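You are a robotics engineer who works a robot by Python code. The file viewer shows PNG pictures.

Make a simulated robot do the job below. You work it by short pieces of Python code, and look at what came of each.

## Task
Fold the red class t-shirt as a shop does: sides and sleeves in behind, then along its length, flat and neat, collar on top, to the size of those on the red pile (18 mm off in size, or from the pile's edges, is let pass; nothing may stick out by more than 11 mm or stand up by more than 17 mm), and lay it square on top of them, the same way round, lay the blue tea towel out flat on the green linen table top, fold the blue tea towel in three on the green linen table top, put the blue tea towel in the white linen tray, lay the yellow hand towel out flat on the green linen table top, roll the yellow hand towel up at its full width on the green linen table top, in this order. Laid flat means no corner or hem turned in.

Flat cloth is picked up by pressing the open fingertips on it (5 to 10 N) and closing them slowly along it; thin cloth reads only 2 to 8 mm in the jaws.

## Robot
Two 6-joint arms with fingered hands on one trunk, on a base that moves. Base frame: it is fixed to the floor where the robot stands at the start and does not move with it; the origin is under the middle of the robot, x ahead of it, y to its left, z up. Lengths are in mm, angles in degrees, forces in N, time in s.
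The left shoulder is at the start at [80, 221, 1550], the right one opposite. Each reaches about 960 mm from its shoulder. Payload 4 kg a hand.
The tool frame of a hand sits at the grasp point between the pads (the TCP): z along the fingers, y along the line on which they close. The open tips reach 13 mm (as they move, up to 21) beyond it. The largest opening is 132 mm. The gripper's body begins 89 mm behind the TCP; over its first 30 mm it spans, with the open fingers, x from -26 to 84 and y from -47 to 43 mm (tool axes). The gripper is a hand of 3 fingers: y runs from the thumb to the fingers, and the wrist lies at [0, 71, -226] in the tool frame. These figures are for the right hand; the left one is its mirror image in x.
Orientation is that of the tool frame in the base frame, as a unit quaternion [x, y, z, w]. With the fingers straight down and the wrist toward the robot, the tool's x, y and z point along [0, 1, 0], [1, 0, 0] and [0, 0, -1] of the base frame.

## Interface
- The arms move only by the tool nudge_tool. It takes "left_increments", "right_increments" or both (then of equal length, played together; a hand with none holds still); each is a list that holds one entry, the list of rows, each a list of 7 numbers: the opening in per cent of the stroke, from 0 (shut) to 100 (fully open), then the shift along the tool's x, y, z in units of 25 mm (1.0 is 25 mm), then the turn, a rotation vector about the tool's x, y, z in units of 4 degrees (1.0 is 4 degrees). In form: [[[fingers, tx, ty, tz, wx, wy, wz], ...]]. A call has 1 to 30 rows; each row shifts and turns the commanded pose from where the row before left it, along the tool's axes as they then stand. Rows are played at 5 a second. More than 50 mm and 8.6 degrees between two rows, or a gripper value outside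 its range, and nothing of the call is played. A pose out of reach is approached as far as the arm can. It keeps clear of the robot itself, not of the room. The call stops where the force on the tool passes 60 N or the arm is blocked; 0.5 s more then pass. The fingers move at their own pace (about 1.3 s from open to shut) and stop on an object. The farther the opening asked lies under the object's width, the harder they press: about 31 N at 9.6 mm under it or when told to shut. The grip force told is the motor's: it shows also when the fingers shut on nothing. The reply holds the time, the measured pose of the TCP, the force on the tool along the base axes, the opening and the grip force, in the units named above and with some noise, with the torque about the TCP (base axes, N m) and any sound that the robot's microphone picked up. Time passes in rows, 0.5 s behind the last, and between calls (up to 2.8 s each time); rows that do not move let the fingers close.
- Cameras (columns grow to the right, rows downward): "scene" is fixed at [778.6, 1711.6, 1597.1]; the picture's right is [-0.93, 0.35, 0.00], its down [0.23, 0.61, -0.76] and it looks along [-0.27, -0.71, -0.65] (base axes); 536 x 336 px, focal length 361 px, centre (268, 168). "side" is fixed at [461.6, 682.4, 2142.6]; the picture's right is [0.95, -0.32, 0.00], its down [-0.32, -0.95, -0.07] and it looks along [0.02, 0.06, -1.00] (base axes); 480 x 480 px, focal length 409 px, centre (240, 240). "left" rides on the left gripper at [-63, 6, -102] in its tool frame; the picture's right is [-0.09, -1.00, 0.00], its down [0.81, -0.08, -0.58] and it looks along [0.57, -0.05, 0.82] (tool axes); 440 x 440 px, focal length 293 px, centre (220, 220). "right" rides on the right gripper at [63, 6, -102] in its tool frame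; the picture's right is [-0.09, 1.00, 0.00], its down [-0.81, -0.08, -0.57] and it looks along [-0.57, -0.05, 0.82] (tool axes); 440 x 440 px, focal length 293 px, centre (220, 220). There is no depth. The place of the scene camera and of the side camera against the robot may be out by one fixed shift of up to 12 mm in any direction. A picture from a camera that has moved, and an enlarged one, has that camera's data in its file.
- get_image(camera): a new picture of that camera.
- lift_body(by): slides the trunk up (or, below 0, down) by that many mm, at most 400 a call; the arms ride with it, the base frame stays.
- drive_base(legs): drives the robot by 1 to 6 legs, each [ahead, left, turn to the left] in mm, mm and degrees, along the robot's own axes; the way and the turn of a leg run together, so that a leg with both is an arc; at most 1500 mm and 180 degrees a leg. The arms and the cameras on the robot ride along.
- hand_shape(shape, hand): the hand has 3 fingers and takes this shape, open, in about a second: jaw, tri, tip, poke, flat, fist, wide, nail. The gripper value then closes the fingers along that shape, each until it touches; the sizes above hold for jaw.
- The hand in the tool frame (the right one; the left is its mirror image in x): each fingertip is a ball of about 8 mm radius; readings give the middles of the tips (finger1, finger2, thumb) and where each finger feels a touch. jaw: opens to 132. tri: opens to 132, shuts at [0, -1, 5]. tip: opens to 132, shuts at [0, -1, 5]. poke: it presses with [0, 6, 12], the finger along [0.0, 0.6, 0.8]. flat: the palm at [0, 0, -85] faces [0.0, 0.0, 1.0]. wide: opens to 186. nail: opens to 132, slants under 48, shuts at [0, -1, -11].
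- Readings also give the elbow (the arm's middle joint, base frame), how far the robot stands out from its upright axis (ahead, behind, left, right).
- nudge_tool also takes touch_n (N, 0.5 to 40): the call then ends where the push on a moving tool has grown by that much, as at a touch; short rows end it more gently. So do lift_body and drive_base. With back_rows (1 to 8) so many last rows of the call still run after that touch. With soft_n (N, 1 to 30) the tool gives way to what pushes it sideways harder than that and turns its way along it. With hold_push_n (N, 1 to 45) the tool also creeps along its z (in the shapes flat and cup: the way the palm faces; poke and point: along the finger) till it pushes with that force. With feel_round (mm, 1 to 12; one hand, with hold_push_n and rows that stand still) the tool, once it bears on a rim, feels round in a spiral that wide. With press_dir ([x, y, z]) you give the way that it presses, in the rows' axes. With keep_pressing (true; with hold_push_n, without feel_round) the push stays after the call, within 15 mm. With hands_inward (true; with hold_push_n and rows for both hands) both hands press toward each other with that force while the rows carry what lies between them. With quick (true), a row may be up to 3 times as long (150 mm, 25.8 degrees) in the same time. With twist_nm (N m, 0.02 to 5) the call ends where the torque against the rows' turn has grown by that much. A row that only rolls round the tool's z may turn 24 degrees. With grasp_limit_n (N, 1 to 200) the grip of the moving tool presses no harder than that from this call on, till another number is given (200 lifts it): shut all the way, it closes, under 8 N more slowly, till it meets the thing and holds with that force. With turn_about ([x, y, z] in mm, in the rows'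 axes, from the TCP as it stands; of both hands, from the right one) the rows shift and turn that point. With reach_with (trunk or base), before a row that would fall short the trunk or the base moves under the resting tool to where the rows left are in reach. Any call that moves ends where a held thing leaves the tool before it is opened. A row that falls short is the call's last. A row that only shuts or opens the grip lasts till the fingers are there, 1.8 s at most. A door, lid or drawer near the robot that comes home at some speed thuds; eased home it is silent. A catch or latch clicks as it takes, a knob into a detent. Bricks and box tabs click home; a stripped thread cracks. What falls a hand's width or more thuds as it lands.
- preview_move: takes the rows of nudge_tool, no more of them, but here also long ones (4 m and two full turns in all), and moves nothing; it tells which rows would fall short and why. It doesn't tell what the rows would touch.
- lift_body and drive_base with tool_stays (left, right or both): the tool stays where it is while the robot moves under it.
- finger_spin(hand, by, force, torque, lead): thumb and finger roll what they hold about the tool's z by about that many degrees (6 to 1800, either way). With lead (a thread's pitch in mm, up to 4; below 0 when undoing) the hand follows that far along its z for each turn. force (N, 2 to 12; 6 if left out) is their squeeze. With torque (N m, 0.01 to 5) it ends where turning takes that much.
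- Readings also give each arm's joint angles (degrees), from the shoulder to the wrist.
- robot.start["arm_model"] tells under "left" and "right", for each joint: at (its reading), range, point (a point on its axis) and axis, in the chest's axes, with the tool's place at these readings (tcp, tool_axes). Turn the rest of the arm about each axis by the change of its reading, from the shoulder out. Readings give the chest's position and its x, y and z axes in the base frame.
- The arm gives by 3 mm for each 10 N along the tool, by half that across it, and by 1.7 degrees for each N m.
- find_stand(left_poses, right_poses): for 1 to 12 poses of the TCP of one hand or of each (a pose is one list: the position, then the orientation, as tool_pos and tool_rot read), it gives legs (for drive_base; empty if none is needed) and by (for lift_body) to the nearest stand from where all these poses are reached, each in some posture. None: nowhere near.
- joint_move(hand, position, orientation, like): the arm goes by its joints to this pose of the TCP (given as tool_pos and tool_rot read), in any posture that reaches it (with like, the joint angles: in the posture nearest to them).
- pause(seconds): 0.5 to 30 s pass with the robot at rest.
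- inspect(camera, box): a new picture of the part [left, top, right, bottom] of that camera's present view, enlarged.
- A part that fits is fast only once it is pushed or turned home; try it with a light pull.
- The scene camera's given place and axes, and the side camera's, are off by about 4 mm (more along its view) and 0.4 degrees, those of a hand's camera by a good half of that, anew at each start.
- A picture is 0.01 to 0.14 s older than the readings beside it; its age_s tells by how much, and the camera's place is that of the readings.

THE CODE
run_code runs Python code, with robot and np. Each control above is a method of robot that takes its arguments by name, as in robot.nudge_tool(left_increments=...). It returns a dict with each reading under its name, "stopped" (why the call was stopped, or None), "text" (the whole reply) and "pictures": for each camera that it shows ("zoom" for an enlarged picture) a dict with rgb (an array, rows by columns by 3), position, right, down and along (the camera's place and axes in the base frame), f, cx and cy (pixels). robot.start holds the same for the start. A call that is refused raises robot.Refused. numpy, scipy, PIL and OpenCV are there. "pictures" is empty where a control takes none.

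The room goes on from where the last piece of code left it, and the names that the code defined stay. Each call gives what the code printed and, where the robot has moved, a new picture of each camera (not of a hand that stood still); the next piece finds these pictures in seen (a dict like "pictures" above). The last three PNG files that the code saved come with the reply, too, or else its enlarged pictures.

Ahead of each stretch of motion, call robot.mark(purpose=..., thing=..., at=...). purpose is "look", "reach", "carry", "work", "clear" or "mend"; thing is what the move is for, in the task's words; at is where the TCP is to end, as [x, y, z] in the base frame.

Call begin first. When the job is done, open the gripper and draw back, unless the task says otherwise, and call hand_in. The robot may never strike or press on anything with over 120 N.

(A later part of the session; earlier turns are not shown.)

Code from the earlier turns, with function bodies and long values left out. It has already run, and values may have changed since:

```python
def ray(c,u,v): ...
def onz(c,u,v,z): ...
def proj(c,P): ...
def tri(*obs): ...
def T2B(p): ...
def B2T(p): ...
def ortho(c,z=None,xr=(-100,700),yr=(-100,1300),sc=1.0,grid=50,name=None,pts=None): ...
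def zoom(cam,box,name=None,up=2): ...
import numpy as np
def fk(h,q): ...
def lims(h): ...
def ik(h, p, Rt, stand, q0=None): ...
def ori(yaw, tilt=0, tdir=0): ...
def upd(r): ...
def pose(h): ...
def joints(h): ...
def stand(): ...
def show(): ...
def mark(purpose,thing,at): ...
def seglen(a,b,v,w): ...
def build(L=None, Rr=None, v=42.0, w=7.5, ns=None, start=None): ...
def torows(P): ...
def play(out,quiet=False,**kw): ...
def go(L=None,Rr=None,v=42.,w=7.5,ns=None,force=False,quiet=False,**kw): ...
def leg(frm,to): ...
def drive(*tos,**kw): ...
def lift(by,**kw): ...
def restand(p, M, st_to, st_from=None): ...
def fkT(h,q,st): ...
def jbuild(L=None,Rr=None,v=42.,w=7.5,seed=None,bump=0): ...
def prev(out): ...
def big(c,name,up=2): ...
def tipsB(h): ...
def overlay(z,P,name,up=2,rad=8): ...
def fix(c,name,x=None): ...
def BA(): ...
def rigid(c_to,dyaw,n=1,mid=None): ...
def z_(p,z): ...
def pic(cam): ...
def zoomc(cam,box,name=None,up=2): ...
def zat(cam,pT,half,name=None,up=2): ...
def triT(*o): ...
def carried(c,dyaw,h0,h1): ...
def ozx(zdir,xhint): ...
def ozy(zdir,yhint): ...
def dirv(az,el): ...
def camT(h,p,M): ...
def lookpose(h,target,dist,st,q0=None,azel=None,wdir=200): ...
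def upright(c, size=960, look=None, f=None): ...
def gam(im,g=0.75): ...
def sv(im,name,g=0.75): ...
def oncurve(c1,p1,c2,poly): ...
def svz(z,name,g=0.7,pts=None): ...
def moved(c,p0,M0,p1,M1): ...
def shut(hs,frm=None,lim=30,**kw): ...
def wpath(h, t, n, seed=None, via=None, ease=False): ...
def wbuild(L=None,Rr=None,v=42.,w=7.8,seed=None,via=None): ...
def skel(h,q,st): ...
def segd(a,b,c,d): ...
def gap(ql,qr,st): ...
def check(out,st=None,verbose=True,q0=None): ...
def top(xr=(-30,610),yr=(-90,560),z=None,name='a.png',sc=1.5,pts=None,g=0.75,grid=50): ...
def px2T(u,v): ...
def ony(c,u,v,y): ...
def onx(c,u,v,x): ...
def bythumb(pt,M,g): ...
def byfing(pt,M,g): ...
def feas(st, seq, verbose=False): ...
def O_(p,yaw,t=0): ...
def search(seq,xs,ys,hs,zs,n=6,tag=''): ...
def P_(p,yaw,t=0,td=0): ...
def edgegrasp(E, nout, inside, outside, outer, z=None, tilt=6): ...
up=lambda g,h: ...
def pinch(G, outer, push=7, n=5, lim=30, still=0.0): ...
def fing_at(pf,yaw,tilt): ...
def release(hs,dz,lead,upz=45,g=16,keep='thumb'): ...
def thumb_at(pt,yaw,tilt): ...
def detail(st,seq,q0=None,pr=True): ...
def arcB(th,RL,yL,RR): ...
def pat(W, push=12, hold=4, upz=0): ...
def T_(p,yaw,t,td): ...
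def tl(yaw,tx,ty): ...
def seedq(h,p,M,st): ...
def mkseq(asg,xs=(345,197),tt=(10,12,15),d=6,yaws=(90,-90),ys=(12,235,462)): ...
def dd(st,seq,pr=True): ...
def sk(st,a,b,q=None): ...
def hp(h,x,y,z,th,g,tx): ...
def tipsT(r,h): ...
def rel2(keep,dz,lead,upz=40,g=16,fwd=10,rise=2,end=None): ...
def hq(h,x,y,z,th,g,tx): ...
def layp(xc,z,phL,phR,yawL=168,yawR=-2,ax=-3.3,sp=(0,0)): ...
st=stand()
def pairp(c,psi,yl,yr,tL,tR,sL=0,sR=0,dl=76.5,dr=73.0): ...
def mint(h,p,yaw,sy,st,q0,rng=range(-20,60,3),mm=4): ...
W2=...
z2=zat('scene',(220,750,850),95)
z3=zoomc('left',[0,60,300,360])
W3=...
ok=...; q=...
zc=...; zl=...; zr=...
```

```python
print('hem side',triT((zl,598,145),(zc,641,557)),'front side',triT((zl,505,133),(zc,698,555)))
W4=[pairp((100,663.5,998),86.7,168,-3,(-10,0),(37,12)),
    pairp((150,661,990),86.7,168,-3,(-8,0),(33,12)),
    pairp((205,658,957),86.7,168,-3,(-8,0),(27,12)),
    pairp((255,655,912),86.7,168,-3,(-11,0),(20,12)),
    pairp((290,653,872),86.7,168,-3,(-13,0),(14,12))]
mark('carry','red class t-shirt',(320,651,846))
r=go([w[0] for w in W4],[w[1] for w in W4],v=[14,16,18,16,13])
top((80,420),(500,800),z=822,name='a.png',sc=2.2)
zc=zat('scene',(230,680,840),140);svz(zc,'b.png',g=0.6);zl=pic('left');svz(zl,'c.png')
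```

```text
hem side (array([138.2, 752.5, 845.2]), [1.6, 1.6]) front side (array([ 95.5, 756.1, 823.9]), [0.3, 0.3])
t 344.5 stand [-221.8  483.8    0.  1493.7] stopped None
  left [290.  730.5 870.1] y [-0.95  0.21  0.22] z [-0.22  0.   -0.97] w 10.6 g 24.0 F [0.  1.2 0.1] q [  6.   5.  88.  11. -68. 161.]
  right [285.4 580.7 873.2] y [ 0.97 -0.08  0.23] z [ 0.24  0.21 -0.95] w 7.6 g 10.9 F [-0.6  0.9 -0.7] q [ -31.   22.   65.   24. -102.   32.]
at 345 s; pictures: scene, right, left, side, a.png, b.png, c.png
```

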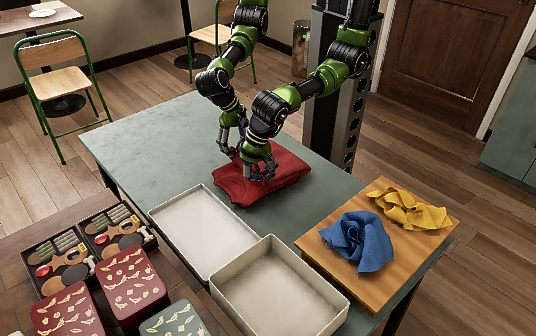

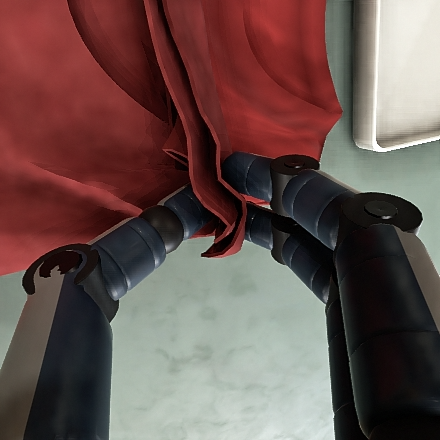

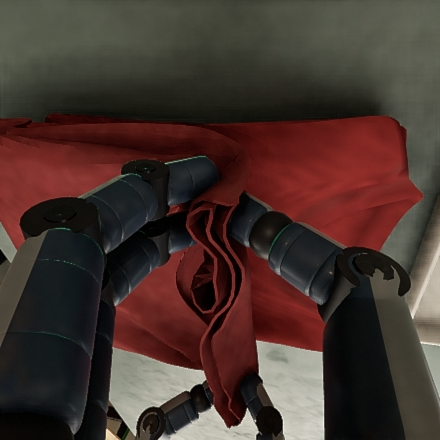

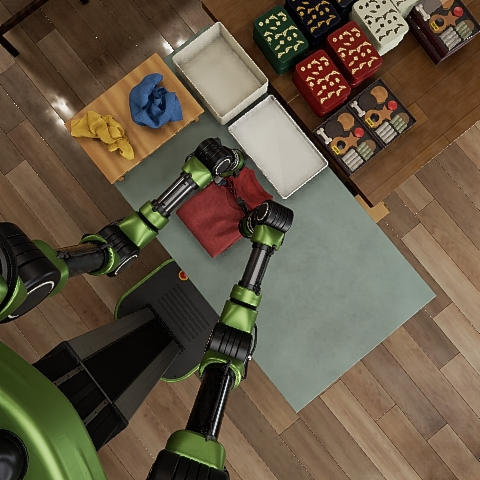

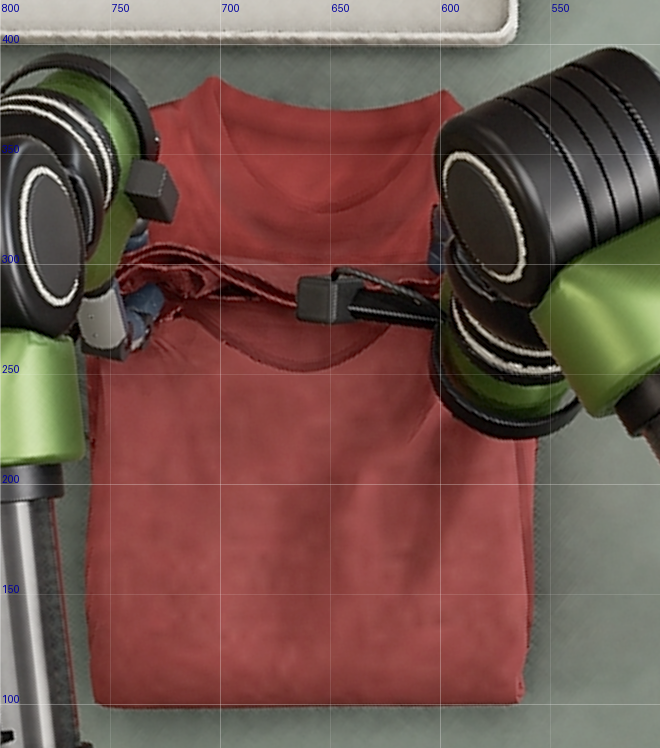

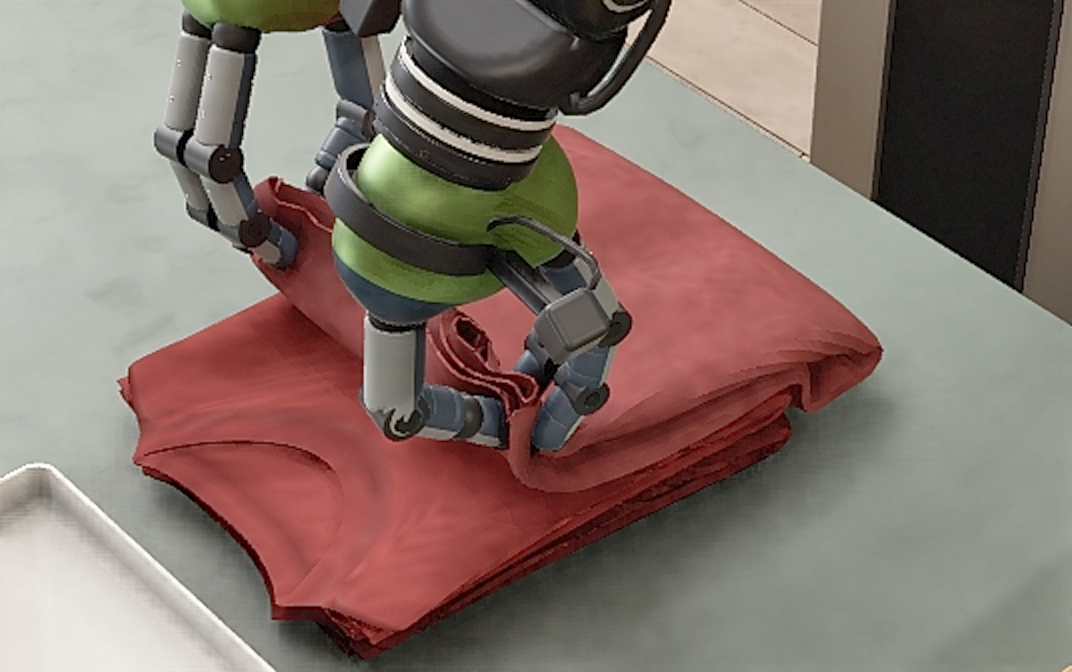

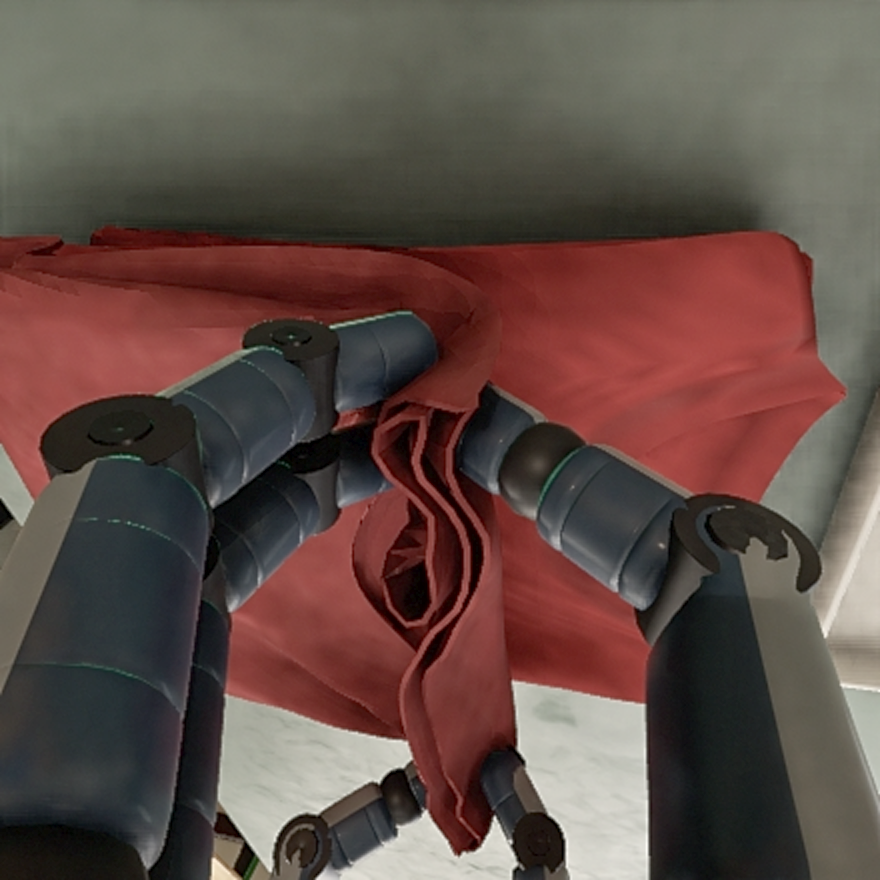

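```python
r=lift(-24)
pl,Ml=pose('left');pq,Mq=pose('right')
ML=tl(170,-10,0);MR=tl(-3,3,10)
r=go([((330,725.5,845),ML,0)],[((307,577,847),MR,0)],v=10)
print(tipsT(r,'left'),tipsT(r,'right'))
top((80,420),(500,800),z=822,name='a.png',sc=2.2)
zc=zat('scene',(250,680,840),140);svz(zc,'b.png',g=0.6);zr=pic('right');svz(zr,'c.png',g=0.55)
```

```text
t 345.6 stand [-221.8  483.8    0.  1473. ] stopped None
  left [292.3 730.7 846.5] y [-0.95  0.21  0.22] z [-0.22  0.   -0.97] w 10.6 g 24.1 F [0.2 0.6 1.1] q [  6.   5.  88.  11. -68. 161.]
  right [286.2 580.1 849.2] y [ 0.97 -0.08  0.23] z [ 0.24  0.21 -0.95] w 7.6 g 10.5 F [-0.6 -0.3  0.7] q [ -31.   22.   65.   24. -102.   32.]
t 347.2 stand [-221.8  483.8    0.  1473.1] stopped None
  left [328.7 726.2 844.4] y [-0.97  0.17  0.17] z [-0.18 -0.01 -0.98] w 10.7 g 24.2 F [-1.1 -1.6 -0.5] q [  5.   9.  83.  10. -63. 164.]
  right [306.  577.5 846.2] y [ 1.   -0.06  0.04] z [ 0.05  0.17 -0.98] w 7.6 g 10.6 F [0.  0.1 1.2] q [ -28.   36.   40.   27. -104.   28.]
[array([321.1, 739. , 841.6]), array([317.5, 716. , 843.4]), array([334.7, 724.9, 843.5])] [array([315.4, 589. , 844.7]), array([316.1, 565.7, 840.8]), array([297.3, 577.9, 843.5])]
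at 347 s; pictures: scene, right, left, side, a.png, b.png, c.png
```

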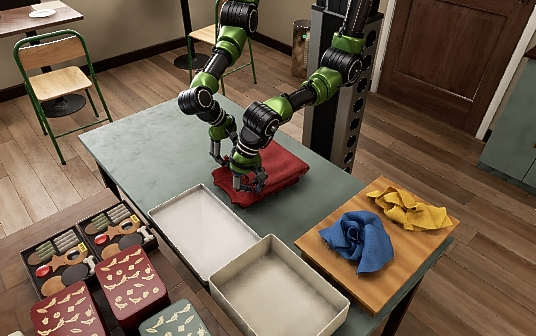

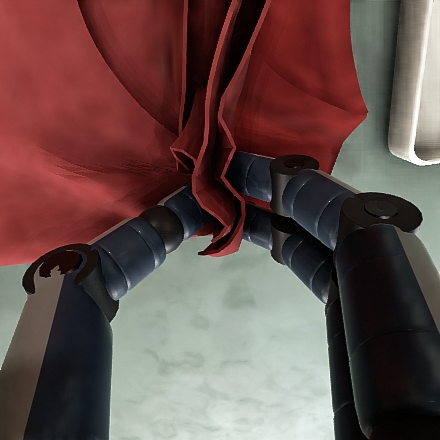

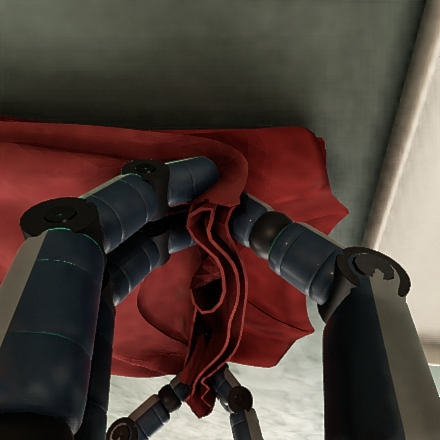

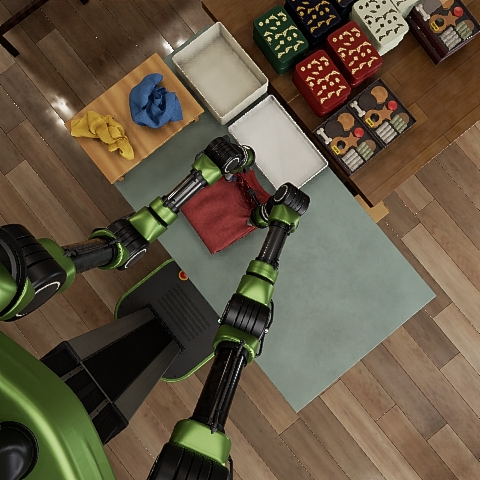

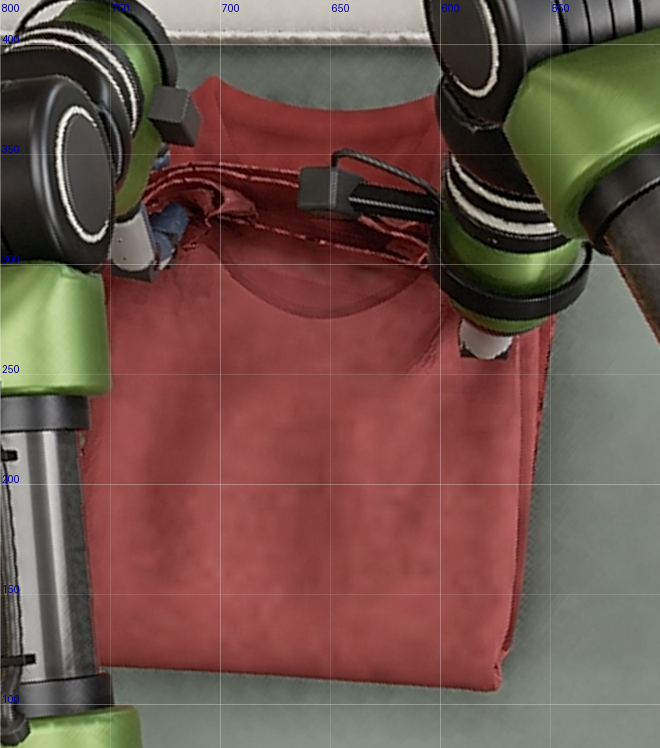

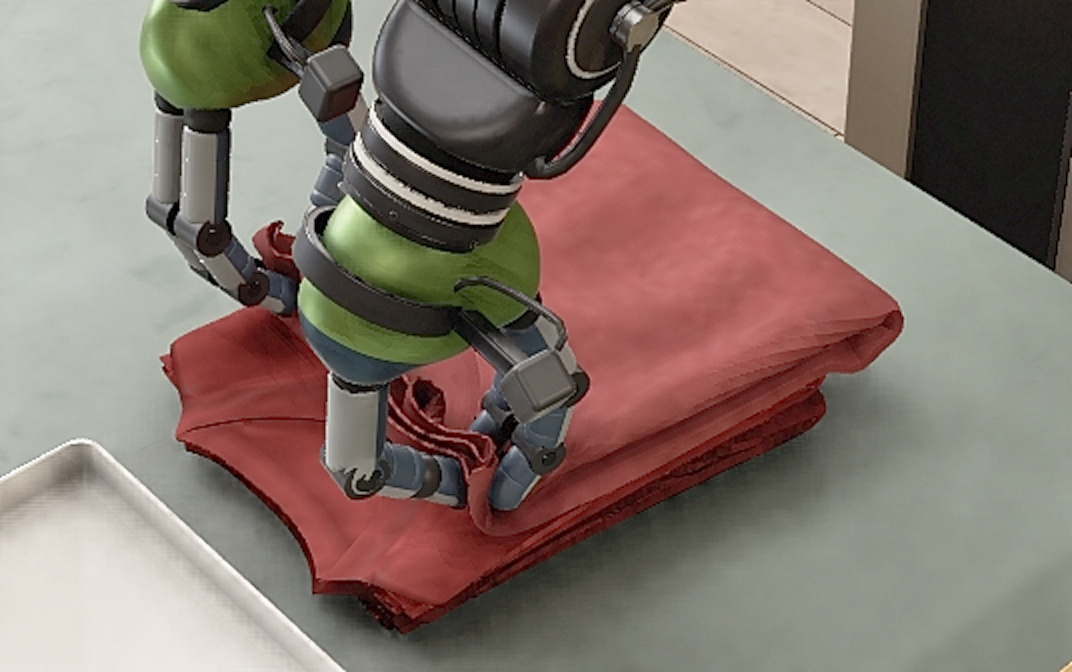

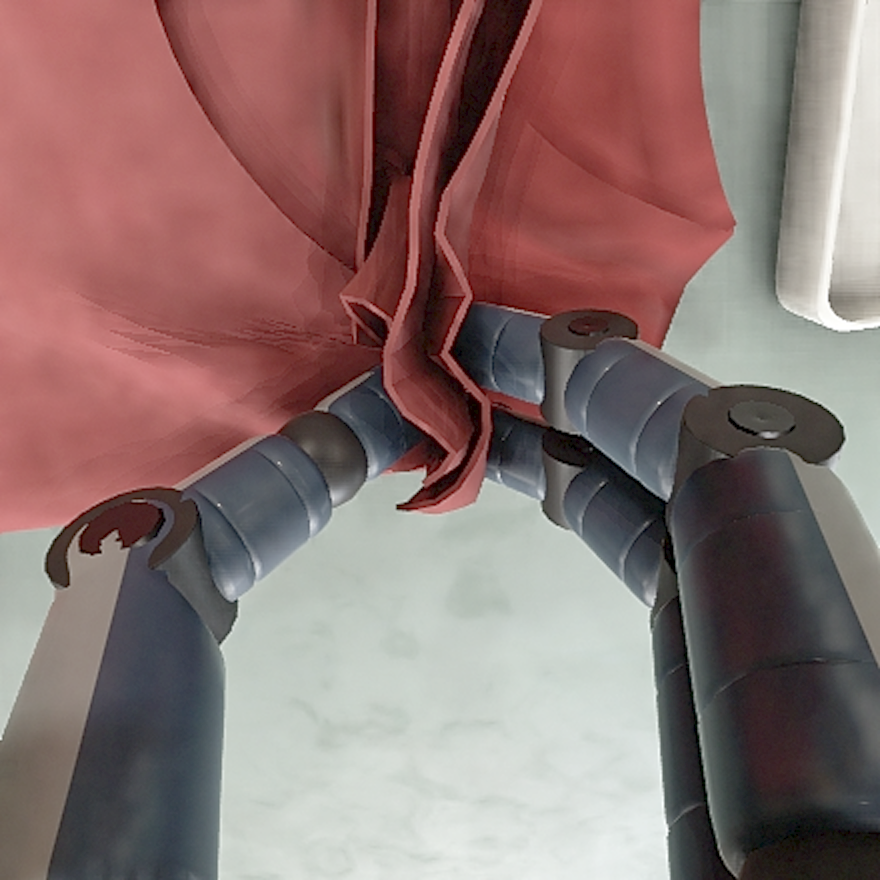

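```python
d=np.array([np.cos(np.radians(-3.3)),np.sin(np.radians(-3.3)),0])
fl=np.array([319.3,727.5,842.5]);tr=np.array([297.3,577.9,843.5])
ML=tl(170,-7,0);MR=tl(-3,3,8);MR2=tl(-3,9,6)
L=[byfing(fl+d*2,ML,16),byfing(fl+d*4,ML,16),byfing(fl+d*22+[0,0,-2],ML,16),byfing(fl+d*46+[0,0,-7],ML,16),byfing(fl+d*54+[0,0,-5],ML,16),byfing(fl+d*54+[0,0,35],ML,16)]
Q=[bythumb(tr+d*2,MR,16),bythumb(tr+d*4,MR,16),bythumb(tr+d*28+[0,0,-2],MR,16),bythumb(tr+d*56+[0,0,-5],MR2,16),bythumb(tr+d*66+[0,0,-4],MR2,16),bythumb(tr+d*64+[0,0,35],MR2,16)]
mark('clear','red class t-shirt',L[-1][0])
r=go(L,Q,ns=[3,1,3,4,1,3])
top((80,420),(500,800),z=828,name='a.png',sc=2.2)
zl=pic('left');zr=pic('right');svz(zl,'b.png',g=0.55);svz(zr,'c.png',g=0.55)
```

```text
left rows 15 err (0, 0) margin (7, 15, [4.0, 17.0, 77.0, 10.0, -62.0, 165.0]) jump 3 qend [  4.  17.  77.  10. -62. 165.]
right rows 15 err (12.5, 12) margin (10, 6, [-28.0, 50.0, 12.0, 24.0, -93.0, 22.0]) jump 11 qend [-27.  49.  24.  20. -97.  26.]
gap (26, 2, 4, 15)
Traceback (most recent call last):
  File "code138", line 7, in <module>
    r=go(L,Q,ns=[3,1,3,4,1,3])
Exception: out of reach by my model
at 347 s; pictures: none, as the robot has not moved
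```

```python
MR=tl(-3,4,8);MR2=tl(-3,14,9)
Q=[bythumb(tr+d*2,MR,16),bythumb(tr+d*4,MR,16),bythumb(tr+d*28+[0,0,-2],tl(-3,6,8),16),bythumb(tr+d*56+[0,0,-4],MR2,16),bythumb(tr+d*64+[0,0,-3],MR2,16),bythumb(tr+d*60+[0,0,35],MR2,16)]
for zc_ in(1473,1450,1435):
    q={h:joints(h) for h in('left','right')};print(zc_)
    for a,b in zip(L,Q):
        o,g_,q=sk((st[0],st[1],0,zc_),a,b,q);print('  ',o,g_)
```

```text
1473
   [('l', 0, 9, [5, 9, 82, 10, -59, 163]), ('r', 0, 13, [-29, 39, 35, 25, -102, 28])] (30, 2, 4)
   [('l', 0, 9, [5, 9, 81, 10, -59, 163]), ('r', 0, 13, [-29, 40, 34, 25, -102, 28])] (30, 2, 4)
   [('l', 0, 9, [4, 12, 77, 10, -58, 163]), ('r', 0, 19, [-28, 46, 21, 23, -94, 24])] (30, 2, 4)
   [('l', 0, 9, [4, 16, 71, 10, -55, 163]), ('r', 0, 23, [-28, 41, 32, 20, -92, 24])] (36, 2, 4)
   [('l', 0, 9, [4, 18, 69, 10, -55, 163]), ('r', 0, 24, [-27, 44, 26, 20, -90, 23])] (36, 2, 4)
   [('l', 0, 7, [4, 17, 77, 10, -62, 165]), ('r', 0, 14, [-27, 38, 45, 21, -101, 28])] (37, 2, 4)
1450
   [('l', 0, 8, [5, 9, 86, 10, -63, 164]), ('r', 0, 7, [-29, 36, 43, 25, -108, 31])] (30, 2, 4)
   [('l', 0, 8, [5, 9, 86, 10, -63, 164]), ('r', 0, 8, [-29, 37, 43, 25, -107, 30])] (30, 2, 4)
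   [('l', 0, 8, [4, 12, 81, 10, -62, 164]), ('r', 0, 12, [-28, 41, 35, 24, -103, 28])] (30, 2, 4)
   [('l', 0, 8, [4, 16, 75, 10, -59, 164]), ('r', 0, 16, [-28, 38, 41, 21, -99, 27])] (36, 2, 4)
   [('l', 0, 8, [4, 17, 74, 10, -59, 164]), ('r', 0, 18, [-27, 40, 38, 20, -97, 26])] (36, 2, 4)
   [('l', 0, 7, [4, 17, 81, 9, -66, 165]), ('r', 0, 9, [-27, 37, 51, 21, -106, 29])] (37, 2, 4)
1435
   [('l', 0, 8, [5, 9, 88, 10, -66, 164]), ('r', 0, 4, [-29, 35, 48, 26, -111, 32])] (30, 2, 4)
   [('l', 0, 8, [5, 9, 88, 10, -66, 164]), ('r', 0, 5, [-29, 36, 47, 26, -110, 32])] (30, 2, 4)
   [('l', 0, 8, [4, 12, 84, 10, -64, 164]), ('r', 0, 8, [-28, 39, 41, 24, -107, 29])] (30, 2, 4)
   [('l', 0, 8, [4, 16, 78, 10, -62, 164]), ('r', 0, 13, [-28, 37, 46, 21, -102, 28])] (36, 2, 4)
   [('l', 0, 7, [4, 17, 76, 10, -62, 165]), ('r', 0, 14, [-27, 39, 43, 21, -101, 27])] (36, 2, 4)
   [('l', 0, 6, [4, 17, 83, 9, -68, 166]), ('r', 0, 6, [-27, 36, 54, 22, -109, 31])] (37, 2, 4)
at 347 s; pictures: none, as the robot has not moved
```

```python
r=go(L,Q,ns=[3,1,3,4,1,3],force=True)
top((80,420),(500,800),z=828,name='a.png',sc=2.2)
zl=pic('left');zr=pic('right');svz(zl,'b.png',g=0.55);svz(zr,'c.png',g=0.55)
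```

```text
t 351.6 stand [-221.8  483.8    0.  1471.5] stopped None
  left [391.5 722.5 881.3] y [-0.98  0.18  0.12] z [-0.12  0.01 -0.99] w 21.3 g 0.2 F [-0.3  0.5 -0.6] q [  3.  17.  78.   9. -63. 165.]
  right [374.8 571.5 887.1] y [ 0.97 -0.07  0.23] z [ 0.24  0.15 -0.96] w 21.2 g 0.0 F [ 0.2 -0.3  0.3] q [ -27.   37.   47.   20. -102.   28.]
at 352 s; pictures: scene, right, left, side, a.png, b.png, c.png
```

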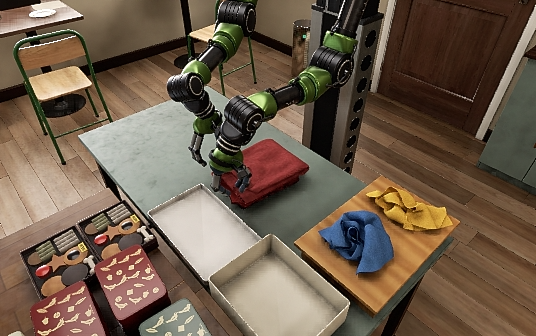

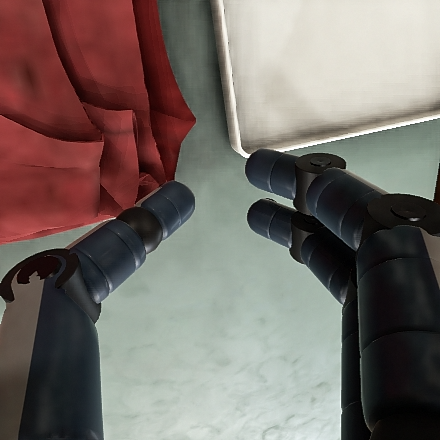

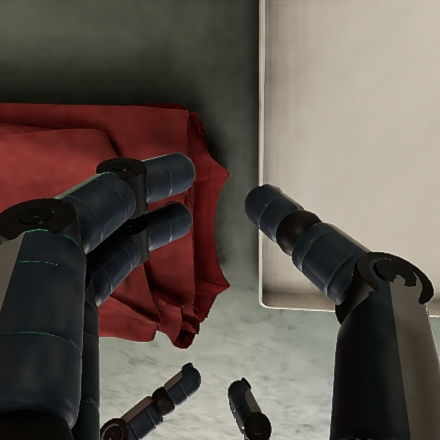

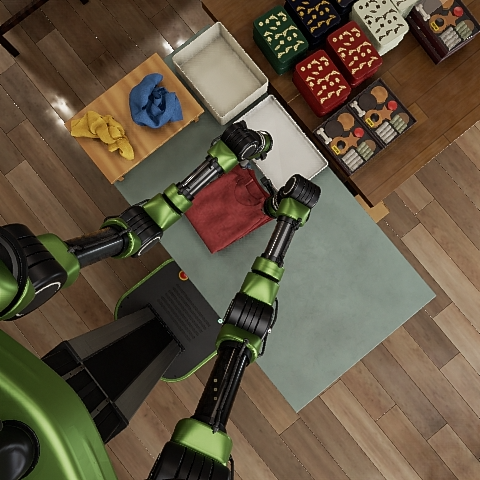

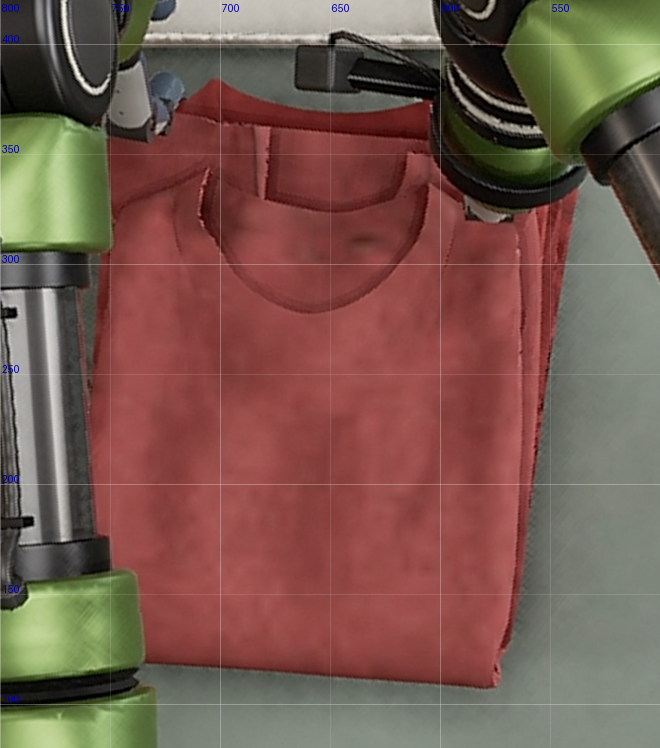

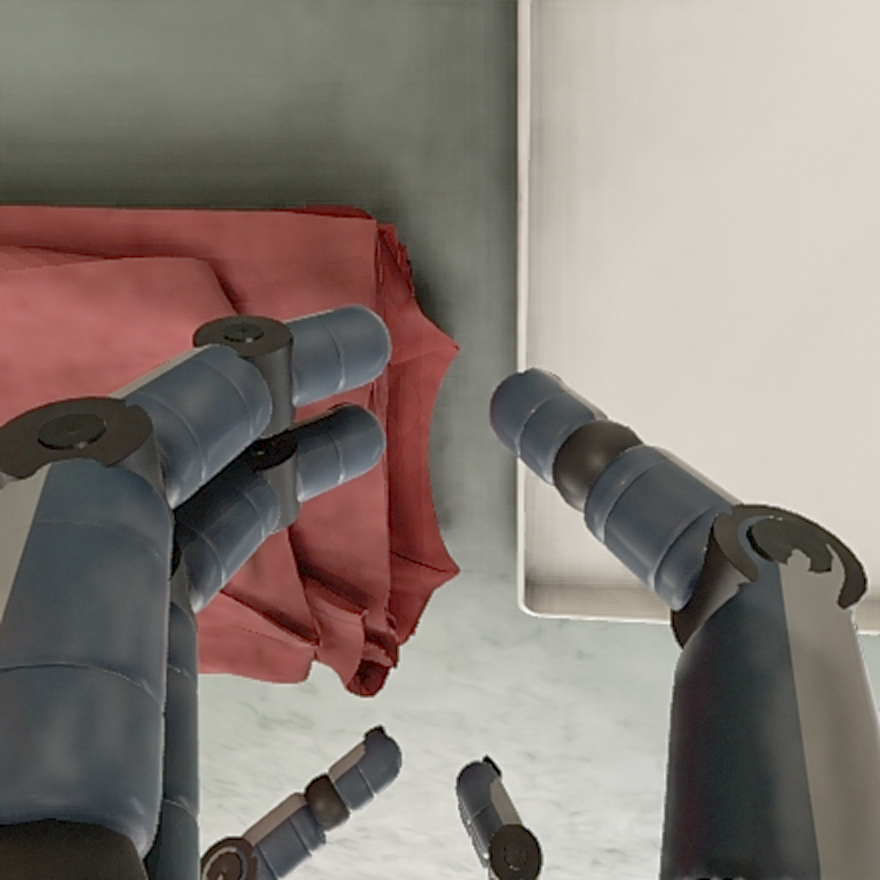

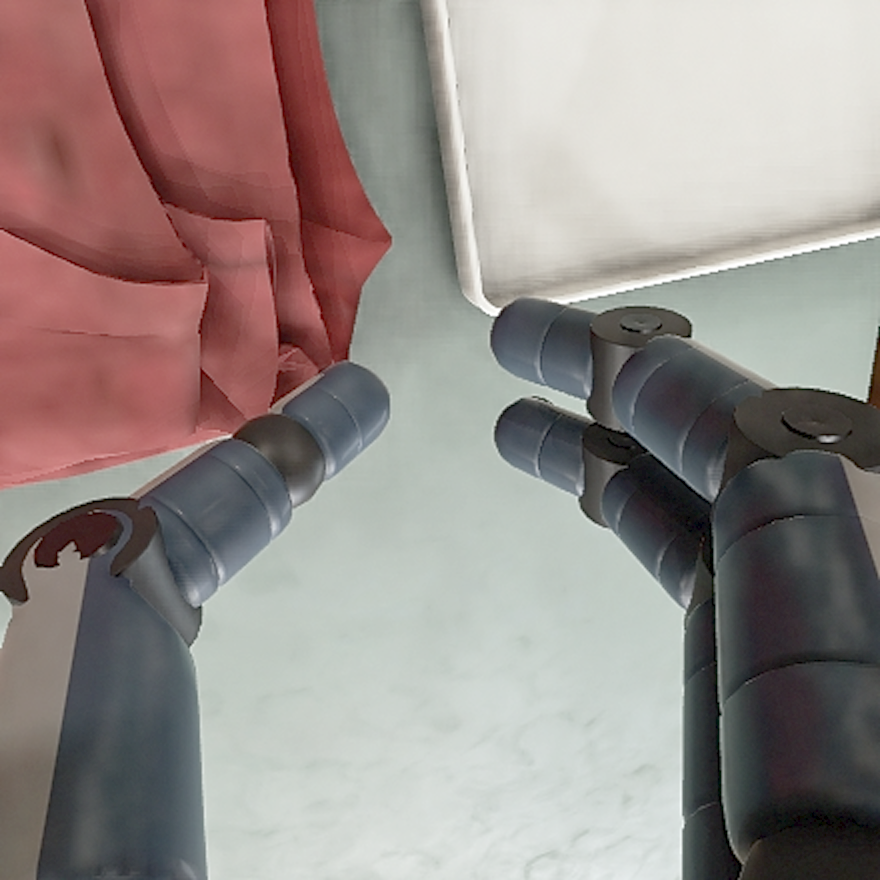

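```python
zc=zat('scene',(300,650,830),110);svz(zc,'a.png',g=0.55)
z2=zoomc('left',[80,260,240,420]);svz(z2,'b.png',g=0.5)
z3=zoomc('right',[20,60,220,260]);svz(z3,'c.png',g=0.5)
```

```text
at 352 s; pictures: a.png, b.png, c.png
```

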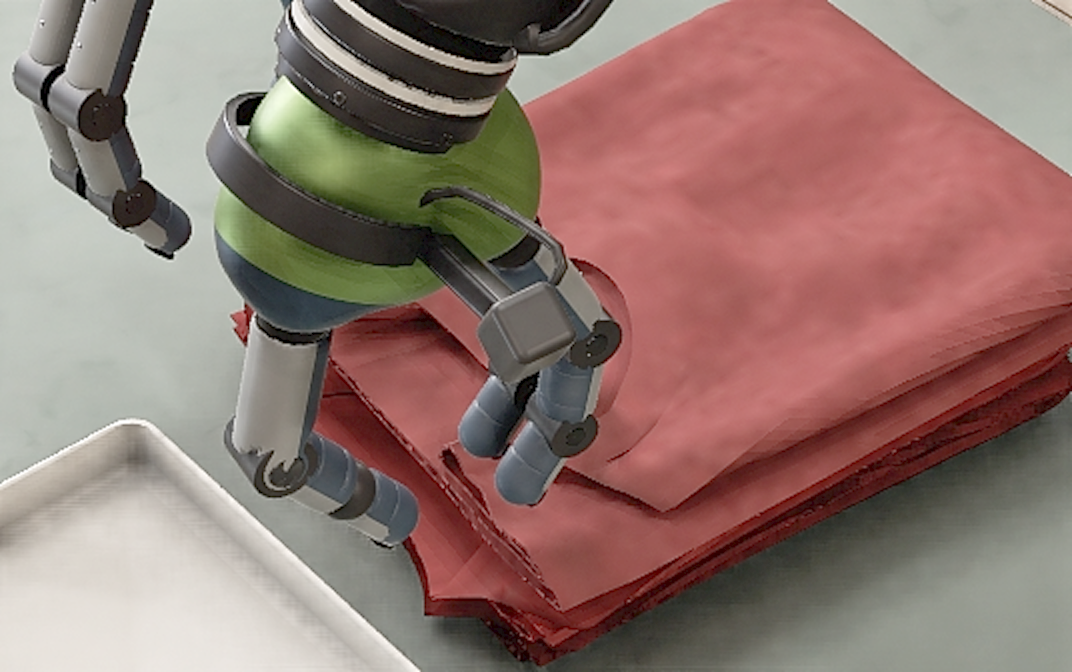

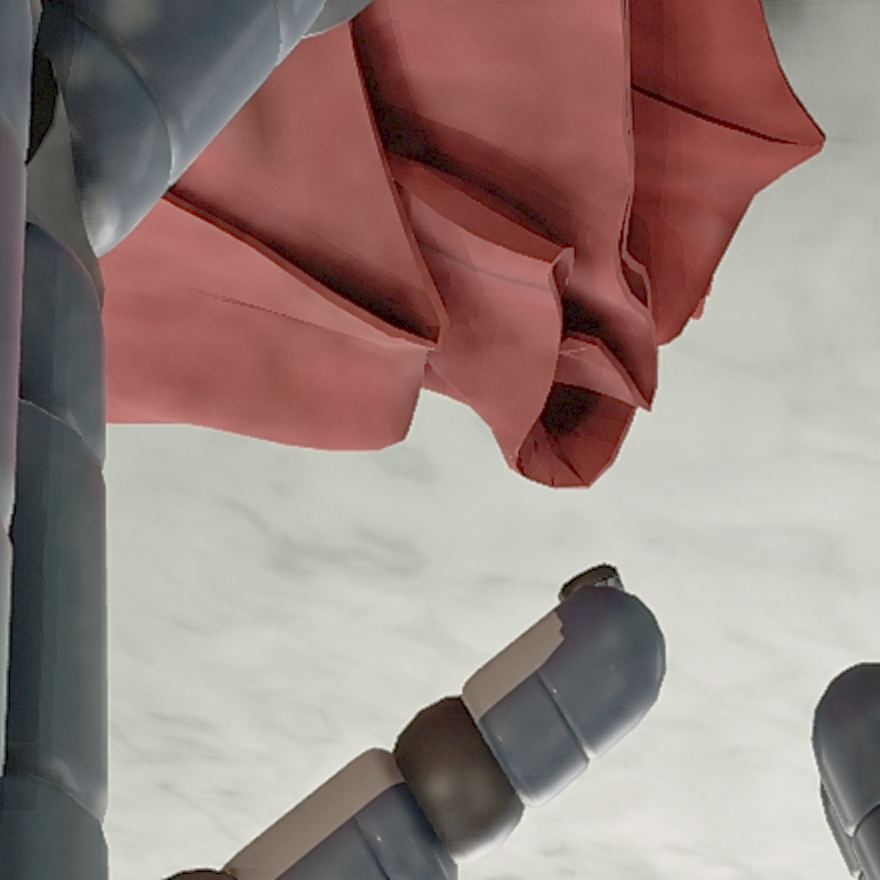

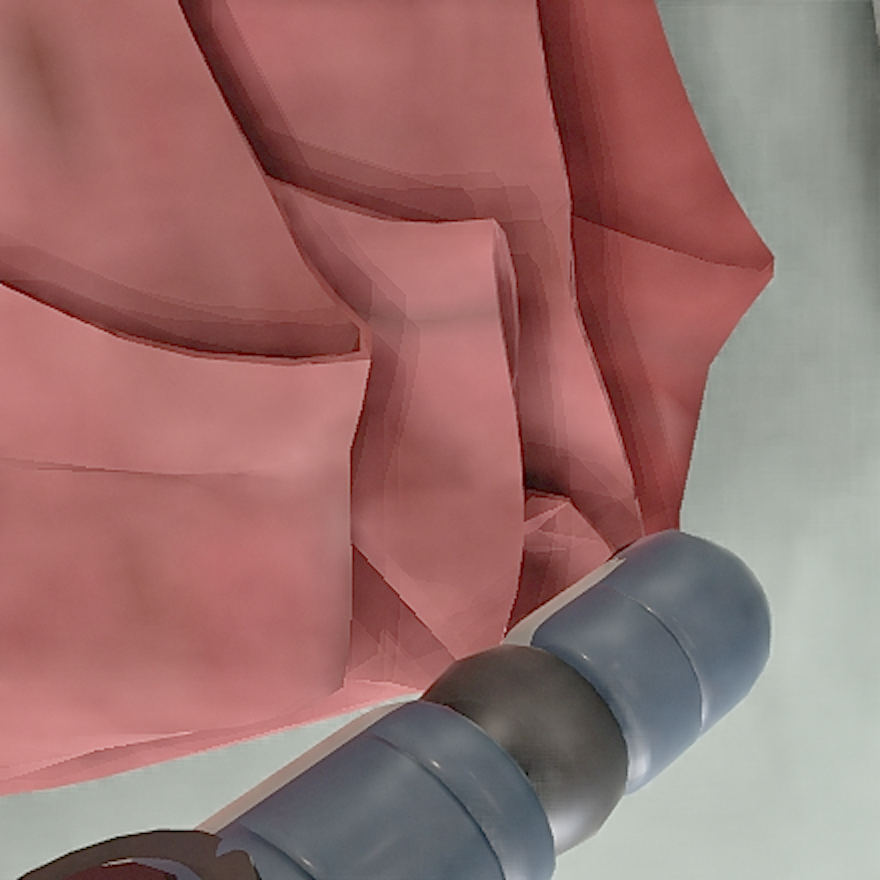

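```python
print('R neck',triT((z2,438,346),(z3,366,358)))
print('R shoulder corner',triT((z2,404,442),(z3,342,688)))
print('R flap corner',triT((z2,572,248),(z3,497,221)))
print('R loop',triT((z2,512,466),(z3,497,650)))
print('R pleat',triT((z2,598,338),(z3,570,498)))
print('pile neck',triT((z2,825,143),(z3,774,263)))
print('L shoulder corner',triT((zl,208,261),(zc,666,512)))
print('L hem corner',triT((zl,377,222),(zc,562,610)))
zs=zat('side',(320,680,830),80);svz(zs,'a.png',g=0.55)
z5=zat('scene',(180,740,825),70);svz(z5,'b.png',g=0.55)
```

```text
R neck (array([333. , 601.4, 853.8]), [0.3, 0.3])
R shoulder corner (array([317.3, 564.6, 845.5]), [0.5, 0.5])
R flap corner (array([349.8, 611. , 843.7]), [1.5, 1.5])
R loop (array([336. , 566.2, 849.1]), [0.3, 0.3])
R pleat (array([347.9, 578.2, 834.5]), [0.4, 0.4])
pile neck (array([381.5, 598.1, 811.5]), [0.6, 0.6])
L shoulder corner (array([320.7, 738.5, 828.4]), [0.5, 0.5])
L hem corner (array([369.4, 746.3, 824.8]), [0.8, 0.8])
at 352 s; pictures: a.png, b.png
```

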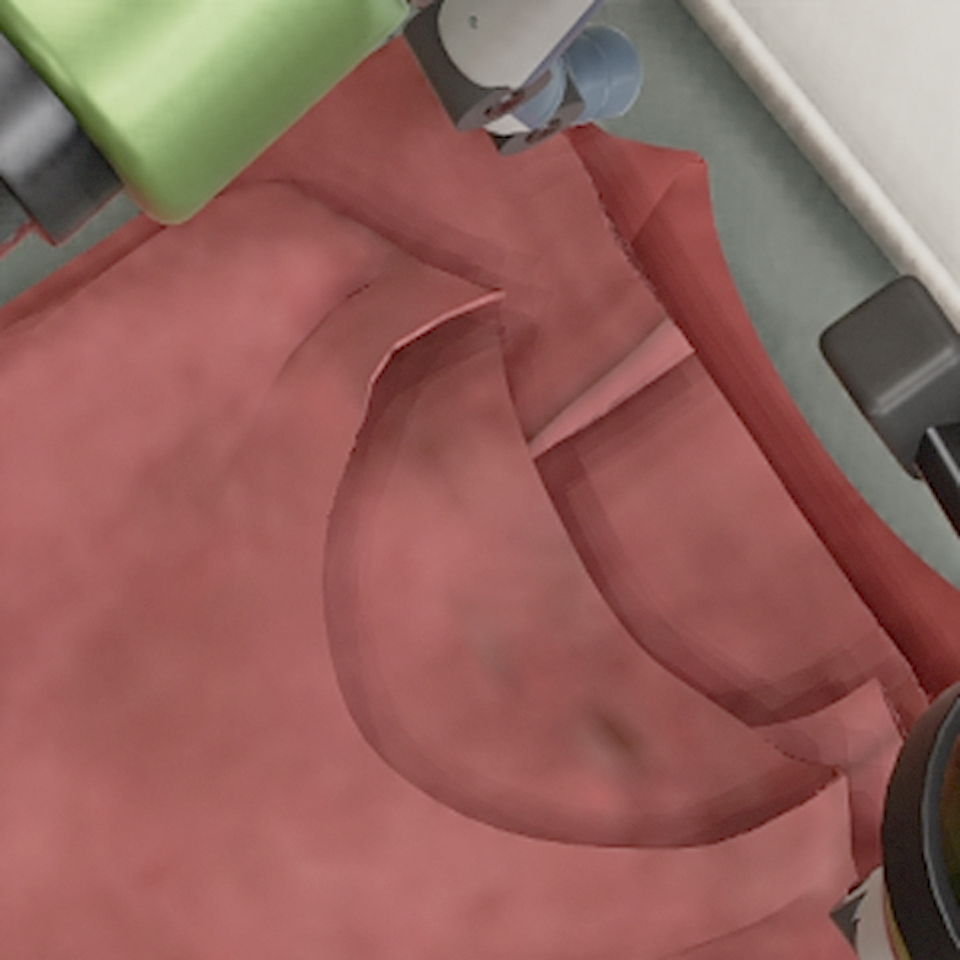

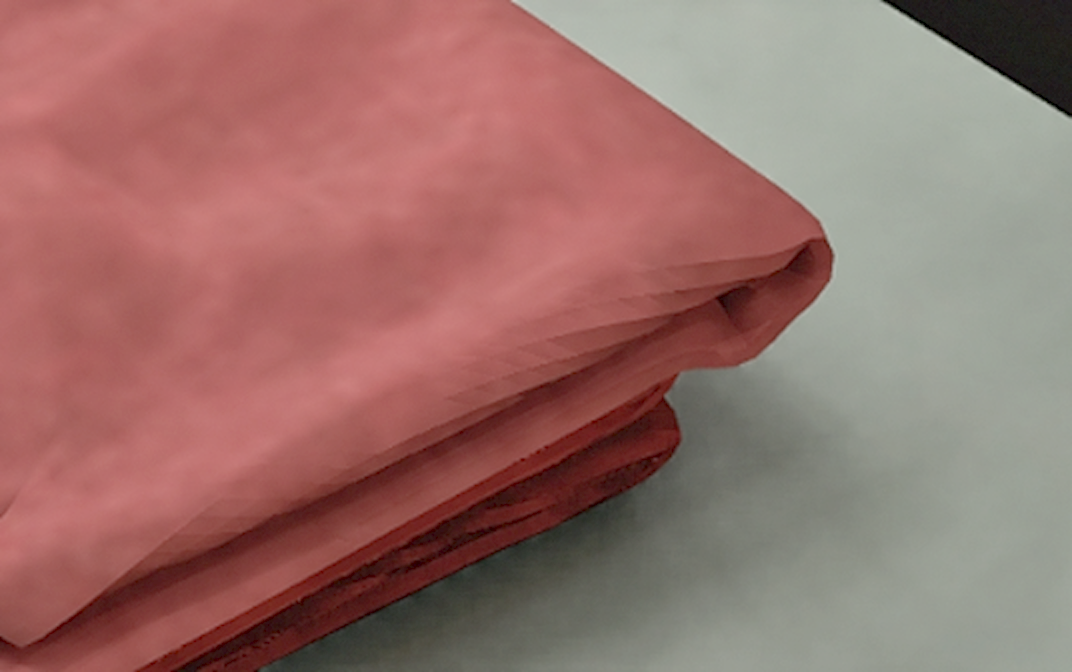

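```python
def oP(yaw,pitch,splay=0):
    # pitch>0: fingers' side lower; splay: tips lean toward yaw+90
    tx=-pitch*np.cos(np.radians(yaw))-splay*np.sin(np.radians(yaw));ty=-pitch*np.sin(np.radians(yaw))+splay*np.cos(np.radians(yaw))
    return tl(yaw,tx,ty)
MR=oP(-35,10,6);ML=oP(172,6,0)
Q=[byfing((336,581,872),MR,23),byfing((336,581,856),MR,23),byfing((343,580,838),MR,23)]
L=[byfing((318,724,868),ML,22),byfing((309,724,858),ML,22),byfing((308,724,848),ML,22)]
q={h:joints(h) for h in('left','right')}
for a,b in zip(L,Q):
    o,g_,q=sk(stand(),a,b,q);print('  ',o,g_)
for tx in(-0,8): print(sk(stand(),byfing((360,722,845),ML,0),byfing((362,580,845),oP(-35,-tx,6),0),q)[:2])
```

```text
[('l', 0, 9, [5, 1, 94, 12, -51, 163]), ('r', 0, 16, [-25, 39, 38, 45, -99, 56])] (36, 2, 4)
   [('l', 0, 9, [5, -1, 94, 12, -49, 163]), ('r', 0, 19, [-25, 41, 30, 45, -96, 53])] (40, 2, 4)
   [('l', 0, 10, [5, -1, 93, 13, -48, 162]), ('r', 4, 10, [-25, 49, 12, 44, -88, 45])] (44, 2, 4)
([('l', 0, 10, [5, 5, 85, 13, -46, 162]), ('r', 0, 13, [-26, 49, 15, 37, -84, 48])], (32, 2, 4))
([('l', 0, 10, [5, 5, 85, 13, -46, 162]), ('r', 0, 28, [-29, 39, 37, 31, -87, 57])], (18, 2, 4))
at 352 s; pictures: none, as the robot has not moved
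```

```python
for stz in[(st[0],st[1],0,1420),(st[0],st[1],0,1400)]:
    q={h:joints(h) for h in('left','right')};print(stz)
    for a,b in list(zip(L,Q))+[(pose('left'),pose('right')),(byfing((308,724,836),oP(172,0),22),byfing((343,580,837),oP(-35,0,6),23)),(byfing((358,722,850),oP(172,-5),0),byfing((367,584,850),oP(-35,4,8),0)),(byfing((390,722,840),oP(172,-5),16),byfing((410,574,840),oP(-35,0,8),16))]:
        o,g_,q=sk(stz,a,b,q);print('  ',o,g_)
```

```text
(np.float64(-221.75386484123027), np.float64(483.84286026351293), 0, 1420)
   [('l', 0, 7, [5, 1, 103, 11, -59, 165]), ('r', 0, 8, [-25, 36, 52, 47, -107, 65])] (36, 2, 4)
   [('l', 0, 7, [5, 0, 103, 11, -58, 165]), ('r', 0, 10, [-25, 36, 49, 47, -105, 62])] (40, 2, 4)
   [('l', 0, 7, [5, -1, 101, 11, -56, 165]), ('r', 0, 13, [-25, 39, 40, 46, -102, 58])] (45, 2, 4)
   [('l', 0, 6, [4, 17, 85, 9, -71, 166]), ('r', 0, 4, [-27, 36, 57, 22, -111, 31])] (39, 2, 4)
   [('l', 0, 6, [4, 3, 96, 9, -60, 166]), ('r', 0, 16, [-28, 33, 52, 38, -99, 63])] (20, 2, 4)
   [('l', 0, 4, [3, 12, 89, 7, -66, 168]), ('r', 0, 17, [-25, 41, 39, 41, -98, 56])] (30, 2, 4)
   [('l', 0, 4, [3, 18, 77, 7, -62, 168]), ('r', 0, 10, [-24, 55, 12, 38, -86, 47])] (25, 2, 4)
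(np.float64(-221.75386484123027), np.float64(483.84286026351293), 0, 1400)
   [('l', 0, 6, [5, 2, 105, 10, -62, 166]), ('r', 0, 5, [-25, 35, 57, 48, -110, 68])] (36, 2, 4)
   [('l', 0, 6, [5, 0, 105, 11, -61, 166]), ('r', 0, 7, [-25, 35, 53, 47, -108, 65])] (40, 2, 4)
   [('l', 0, 7, [5, 0, 104, 11, -59, 165]), ('r', 0, 10, [-25, 38, 46, 46, -105, 62])] (45, 2, 4)
   [('l', 0, 6, [4, 18, 88, 9, -74, 166]), ('r', 0, 1, [-27, 36, 60, 22, -114, 33])] (39, 2, 4)
   [('l', 0, 5, [4, 3, 99, 9, -64, 167]), ('r', 0, 13, [-28, 33, 57, 39, -102, 65])] (20, 2, 4)
   [('l', 0, 4, [3, 12, 91, 7, -69, 168]), ('r', 0, 13, [-25, 40, 45, 42, -102, 60])] (30, 2, 4)
   [('l', 0, 4, [3, 18, 81, 7, -65, 168]), ('r', 0, 21, [-24, 48, 30, 38, -94, 54])] (25, 2, 4)
at 352 s; pictures: none, as the robot has not moved
```

```python
mark('work','red class t-shirt',(332,590,838))
r=lift(-60,tool_stays='both')
MR=oP(-42,10,8);ML=oP(172,6,3)
Q=[byfing((336,581,874),MR,23),byfing((336,581,856),MR,23),byfing((343,580,838),MR,23)]
L=[byfing((322,724,872),ML,22),byfing((309,724,858),ML,22),byfing((308,724,848),ML,22)]
r=go(L,Q,v=[16,12,7])
r=upd(robot.nudge_tool(right_increments=[[[23,0,0,0,0,0,0]]*4],hold_push_n=7));show()
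print(tipsT(r,'left'),tipsT(r,'right'))
zl=pic('left');zr=pic('right');svz(zl,'b.png',g=0.55);svz(zr,'c.png',g=0.55);svz(zat('scene',(320,650,830),100),'a.png',g=0.55)
```

```text
t 353.0 stand [-221.8  483.8    0.  1413.5] stopped None
  left [391.9 722.4 881.8] y [-0.98  0.18  0.12] z [-0.12  0.01 -0.99] w 21.3 g 0.1 F [ 0.9  1.  -0.1] q [  3.  17.  87.   8. -72. 167.]
  right [375.6 572.7 887.7] y [ 0.97 -0.07  0.24] z [ 0.24  0.15 -0.96] w 21.2 g 0.1 F [-0.5 -0.   0.5] q [ -27.   35.   60.   22. -113.   32.]
left rows 11 err (0, 0) margin (6, 2, [5.0, 12.0, 93.0, 10.0, -69.0, 166.0]) jump 3 qend [  7.  -0. 102.  15. -58. 164.]
right rows 11 err (0, 0) margin (3, 0, [-27.0, 36.0, 58.0, 22.0, -112.0, 32.0]) jump 7 qend [-24.  34.  51.  49. -99.  65.]
gap (29, 2, 4, 2)
Traceback (most recent call last):
  File "code145", line 6, in <module>
    r=go(L,Q,v=[16,12,7])
Exception: out of reach by my model
at 353 s; pictures: scene, side
```

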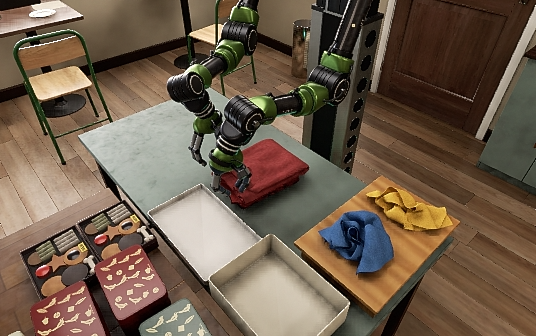

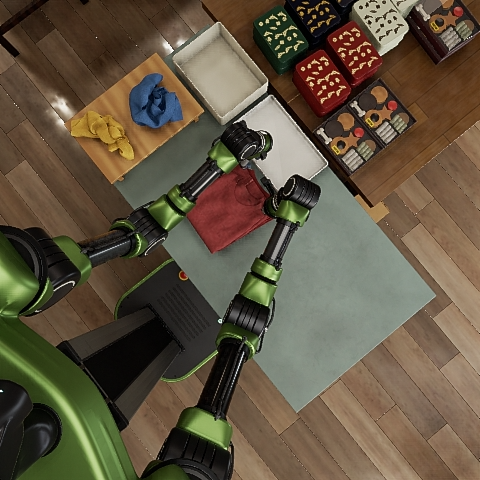

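```python
r=go(L,Q,v=[16,12,7],force=True)
r=upd(robot.nudge_tool(right_increments=[[[23,0,0,0,0,0,0]]*4],hold_push_n=7));show()
print(tipsT(r,'left'),tipsT(r,'right'))
zl=pic('left');zr=pic('right');svz(zl,'b.png',g=0.55);svz(zr,'c.png',g=0.55);svz(zat('scene',(320,650,830),100),'a.png',g=0.55)
```

```text
t 355.7 stand [-221.8  483.8    0.  1412.3] stopped None
  left [328.4 719.7 854. ] y [-0.99  0.13 -0.1 ] z [ 0.09 -0.07 -0.99] w 28.0 g 0.0 F [-0.1 -0.3 -0.4] q [  6.  -0. 102.  15. -58. 164.]
  right [324.  592.4 846.9] y [ 0.74 -0.65 -0.18] z [-0.04  0.22 -0.97] w 30.2 g 0.1 F [-1.1  0.6  0. ] q [ -24.   33.   52.   49. -100.   65.]
t 356.9 stand [-221.8  483.7    0.  1411.7] stopped None
  left [328.3 719.5 853.8] y [-0.99  0.13 -0.1 ] z [ 0.09 -0.07 -0.99] w 28.0 g 0.0 F [ 0.1 -0.1 -1.1] q [  6.  -0. 102.  15. -58. 164.]
  right [326.5 593.6 843.6] y [ 0.74 -0.65 -0.17] z [-0.03  0.22 -0.98] w 30.4 g 0.1 F [-1.2 -1.3  6. ] q [-24.  34.  51.  48. -99.  65.]
[array([307.5, 734.8, 846. ]), array([305.4, 711.5, 847.1]), array([351.7, 715.2, 852. ])] [array([352. , 588.6, 836.6]), array([333.9, 571.3, 833.2]), array([308.4, 610.1, 843.1])]
at 357 s; pictures: scene, right, left, side, b.png, c.png, a.png
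```

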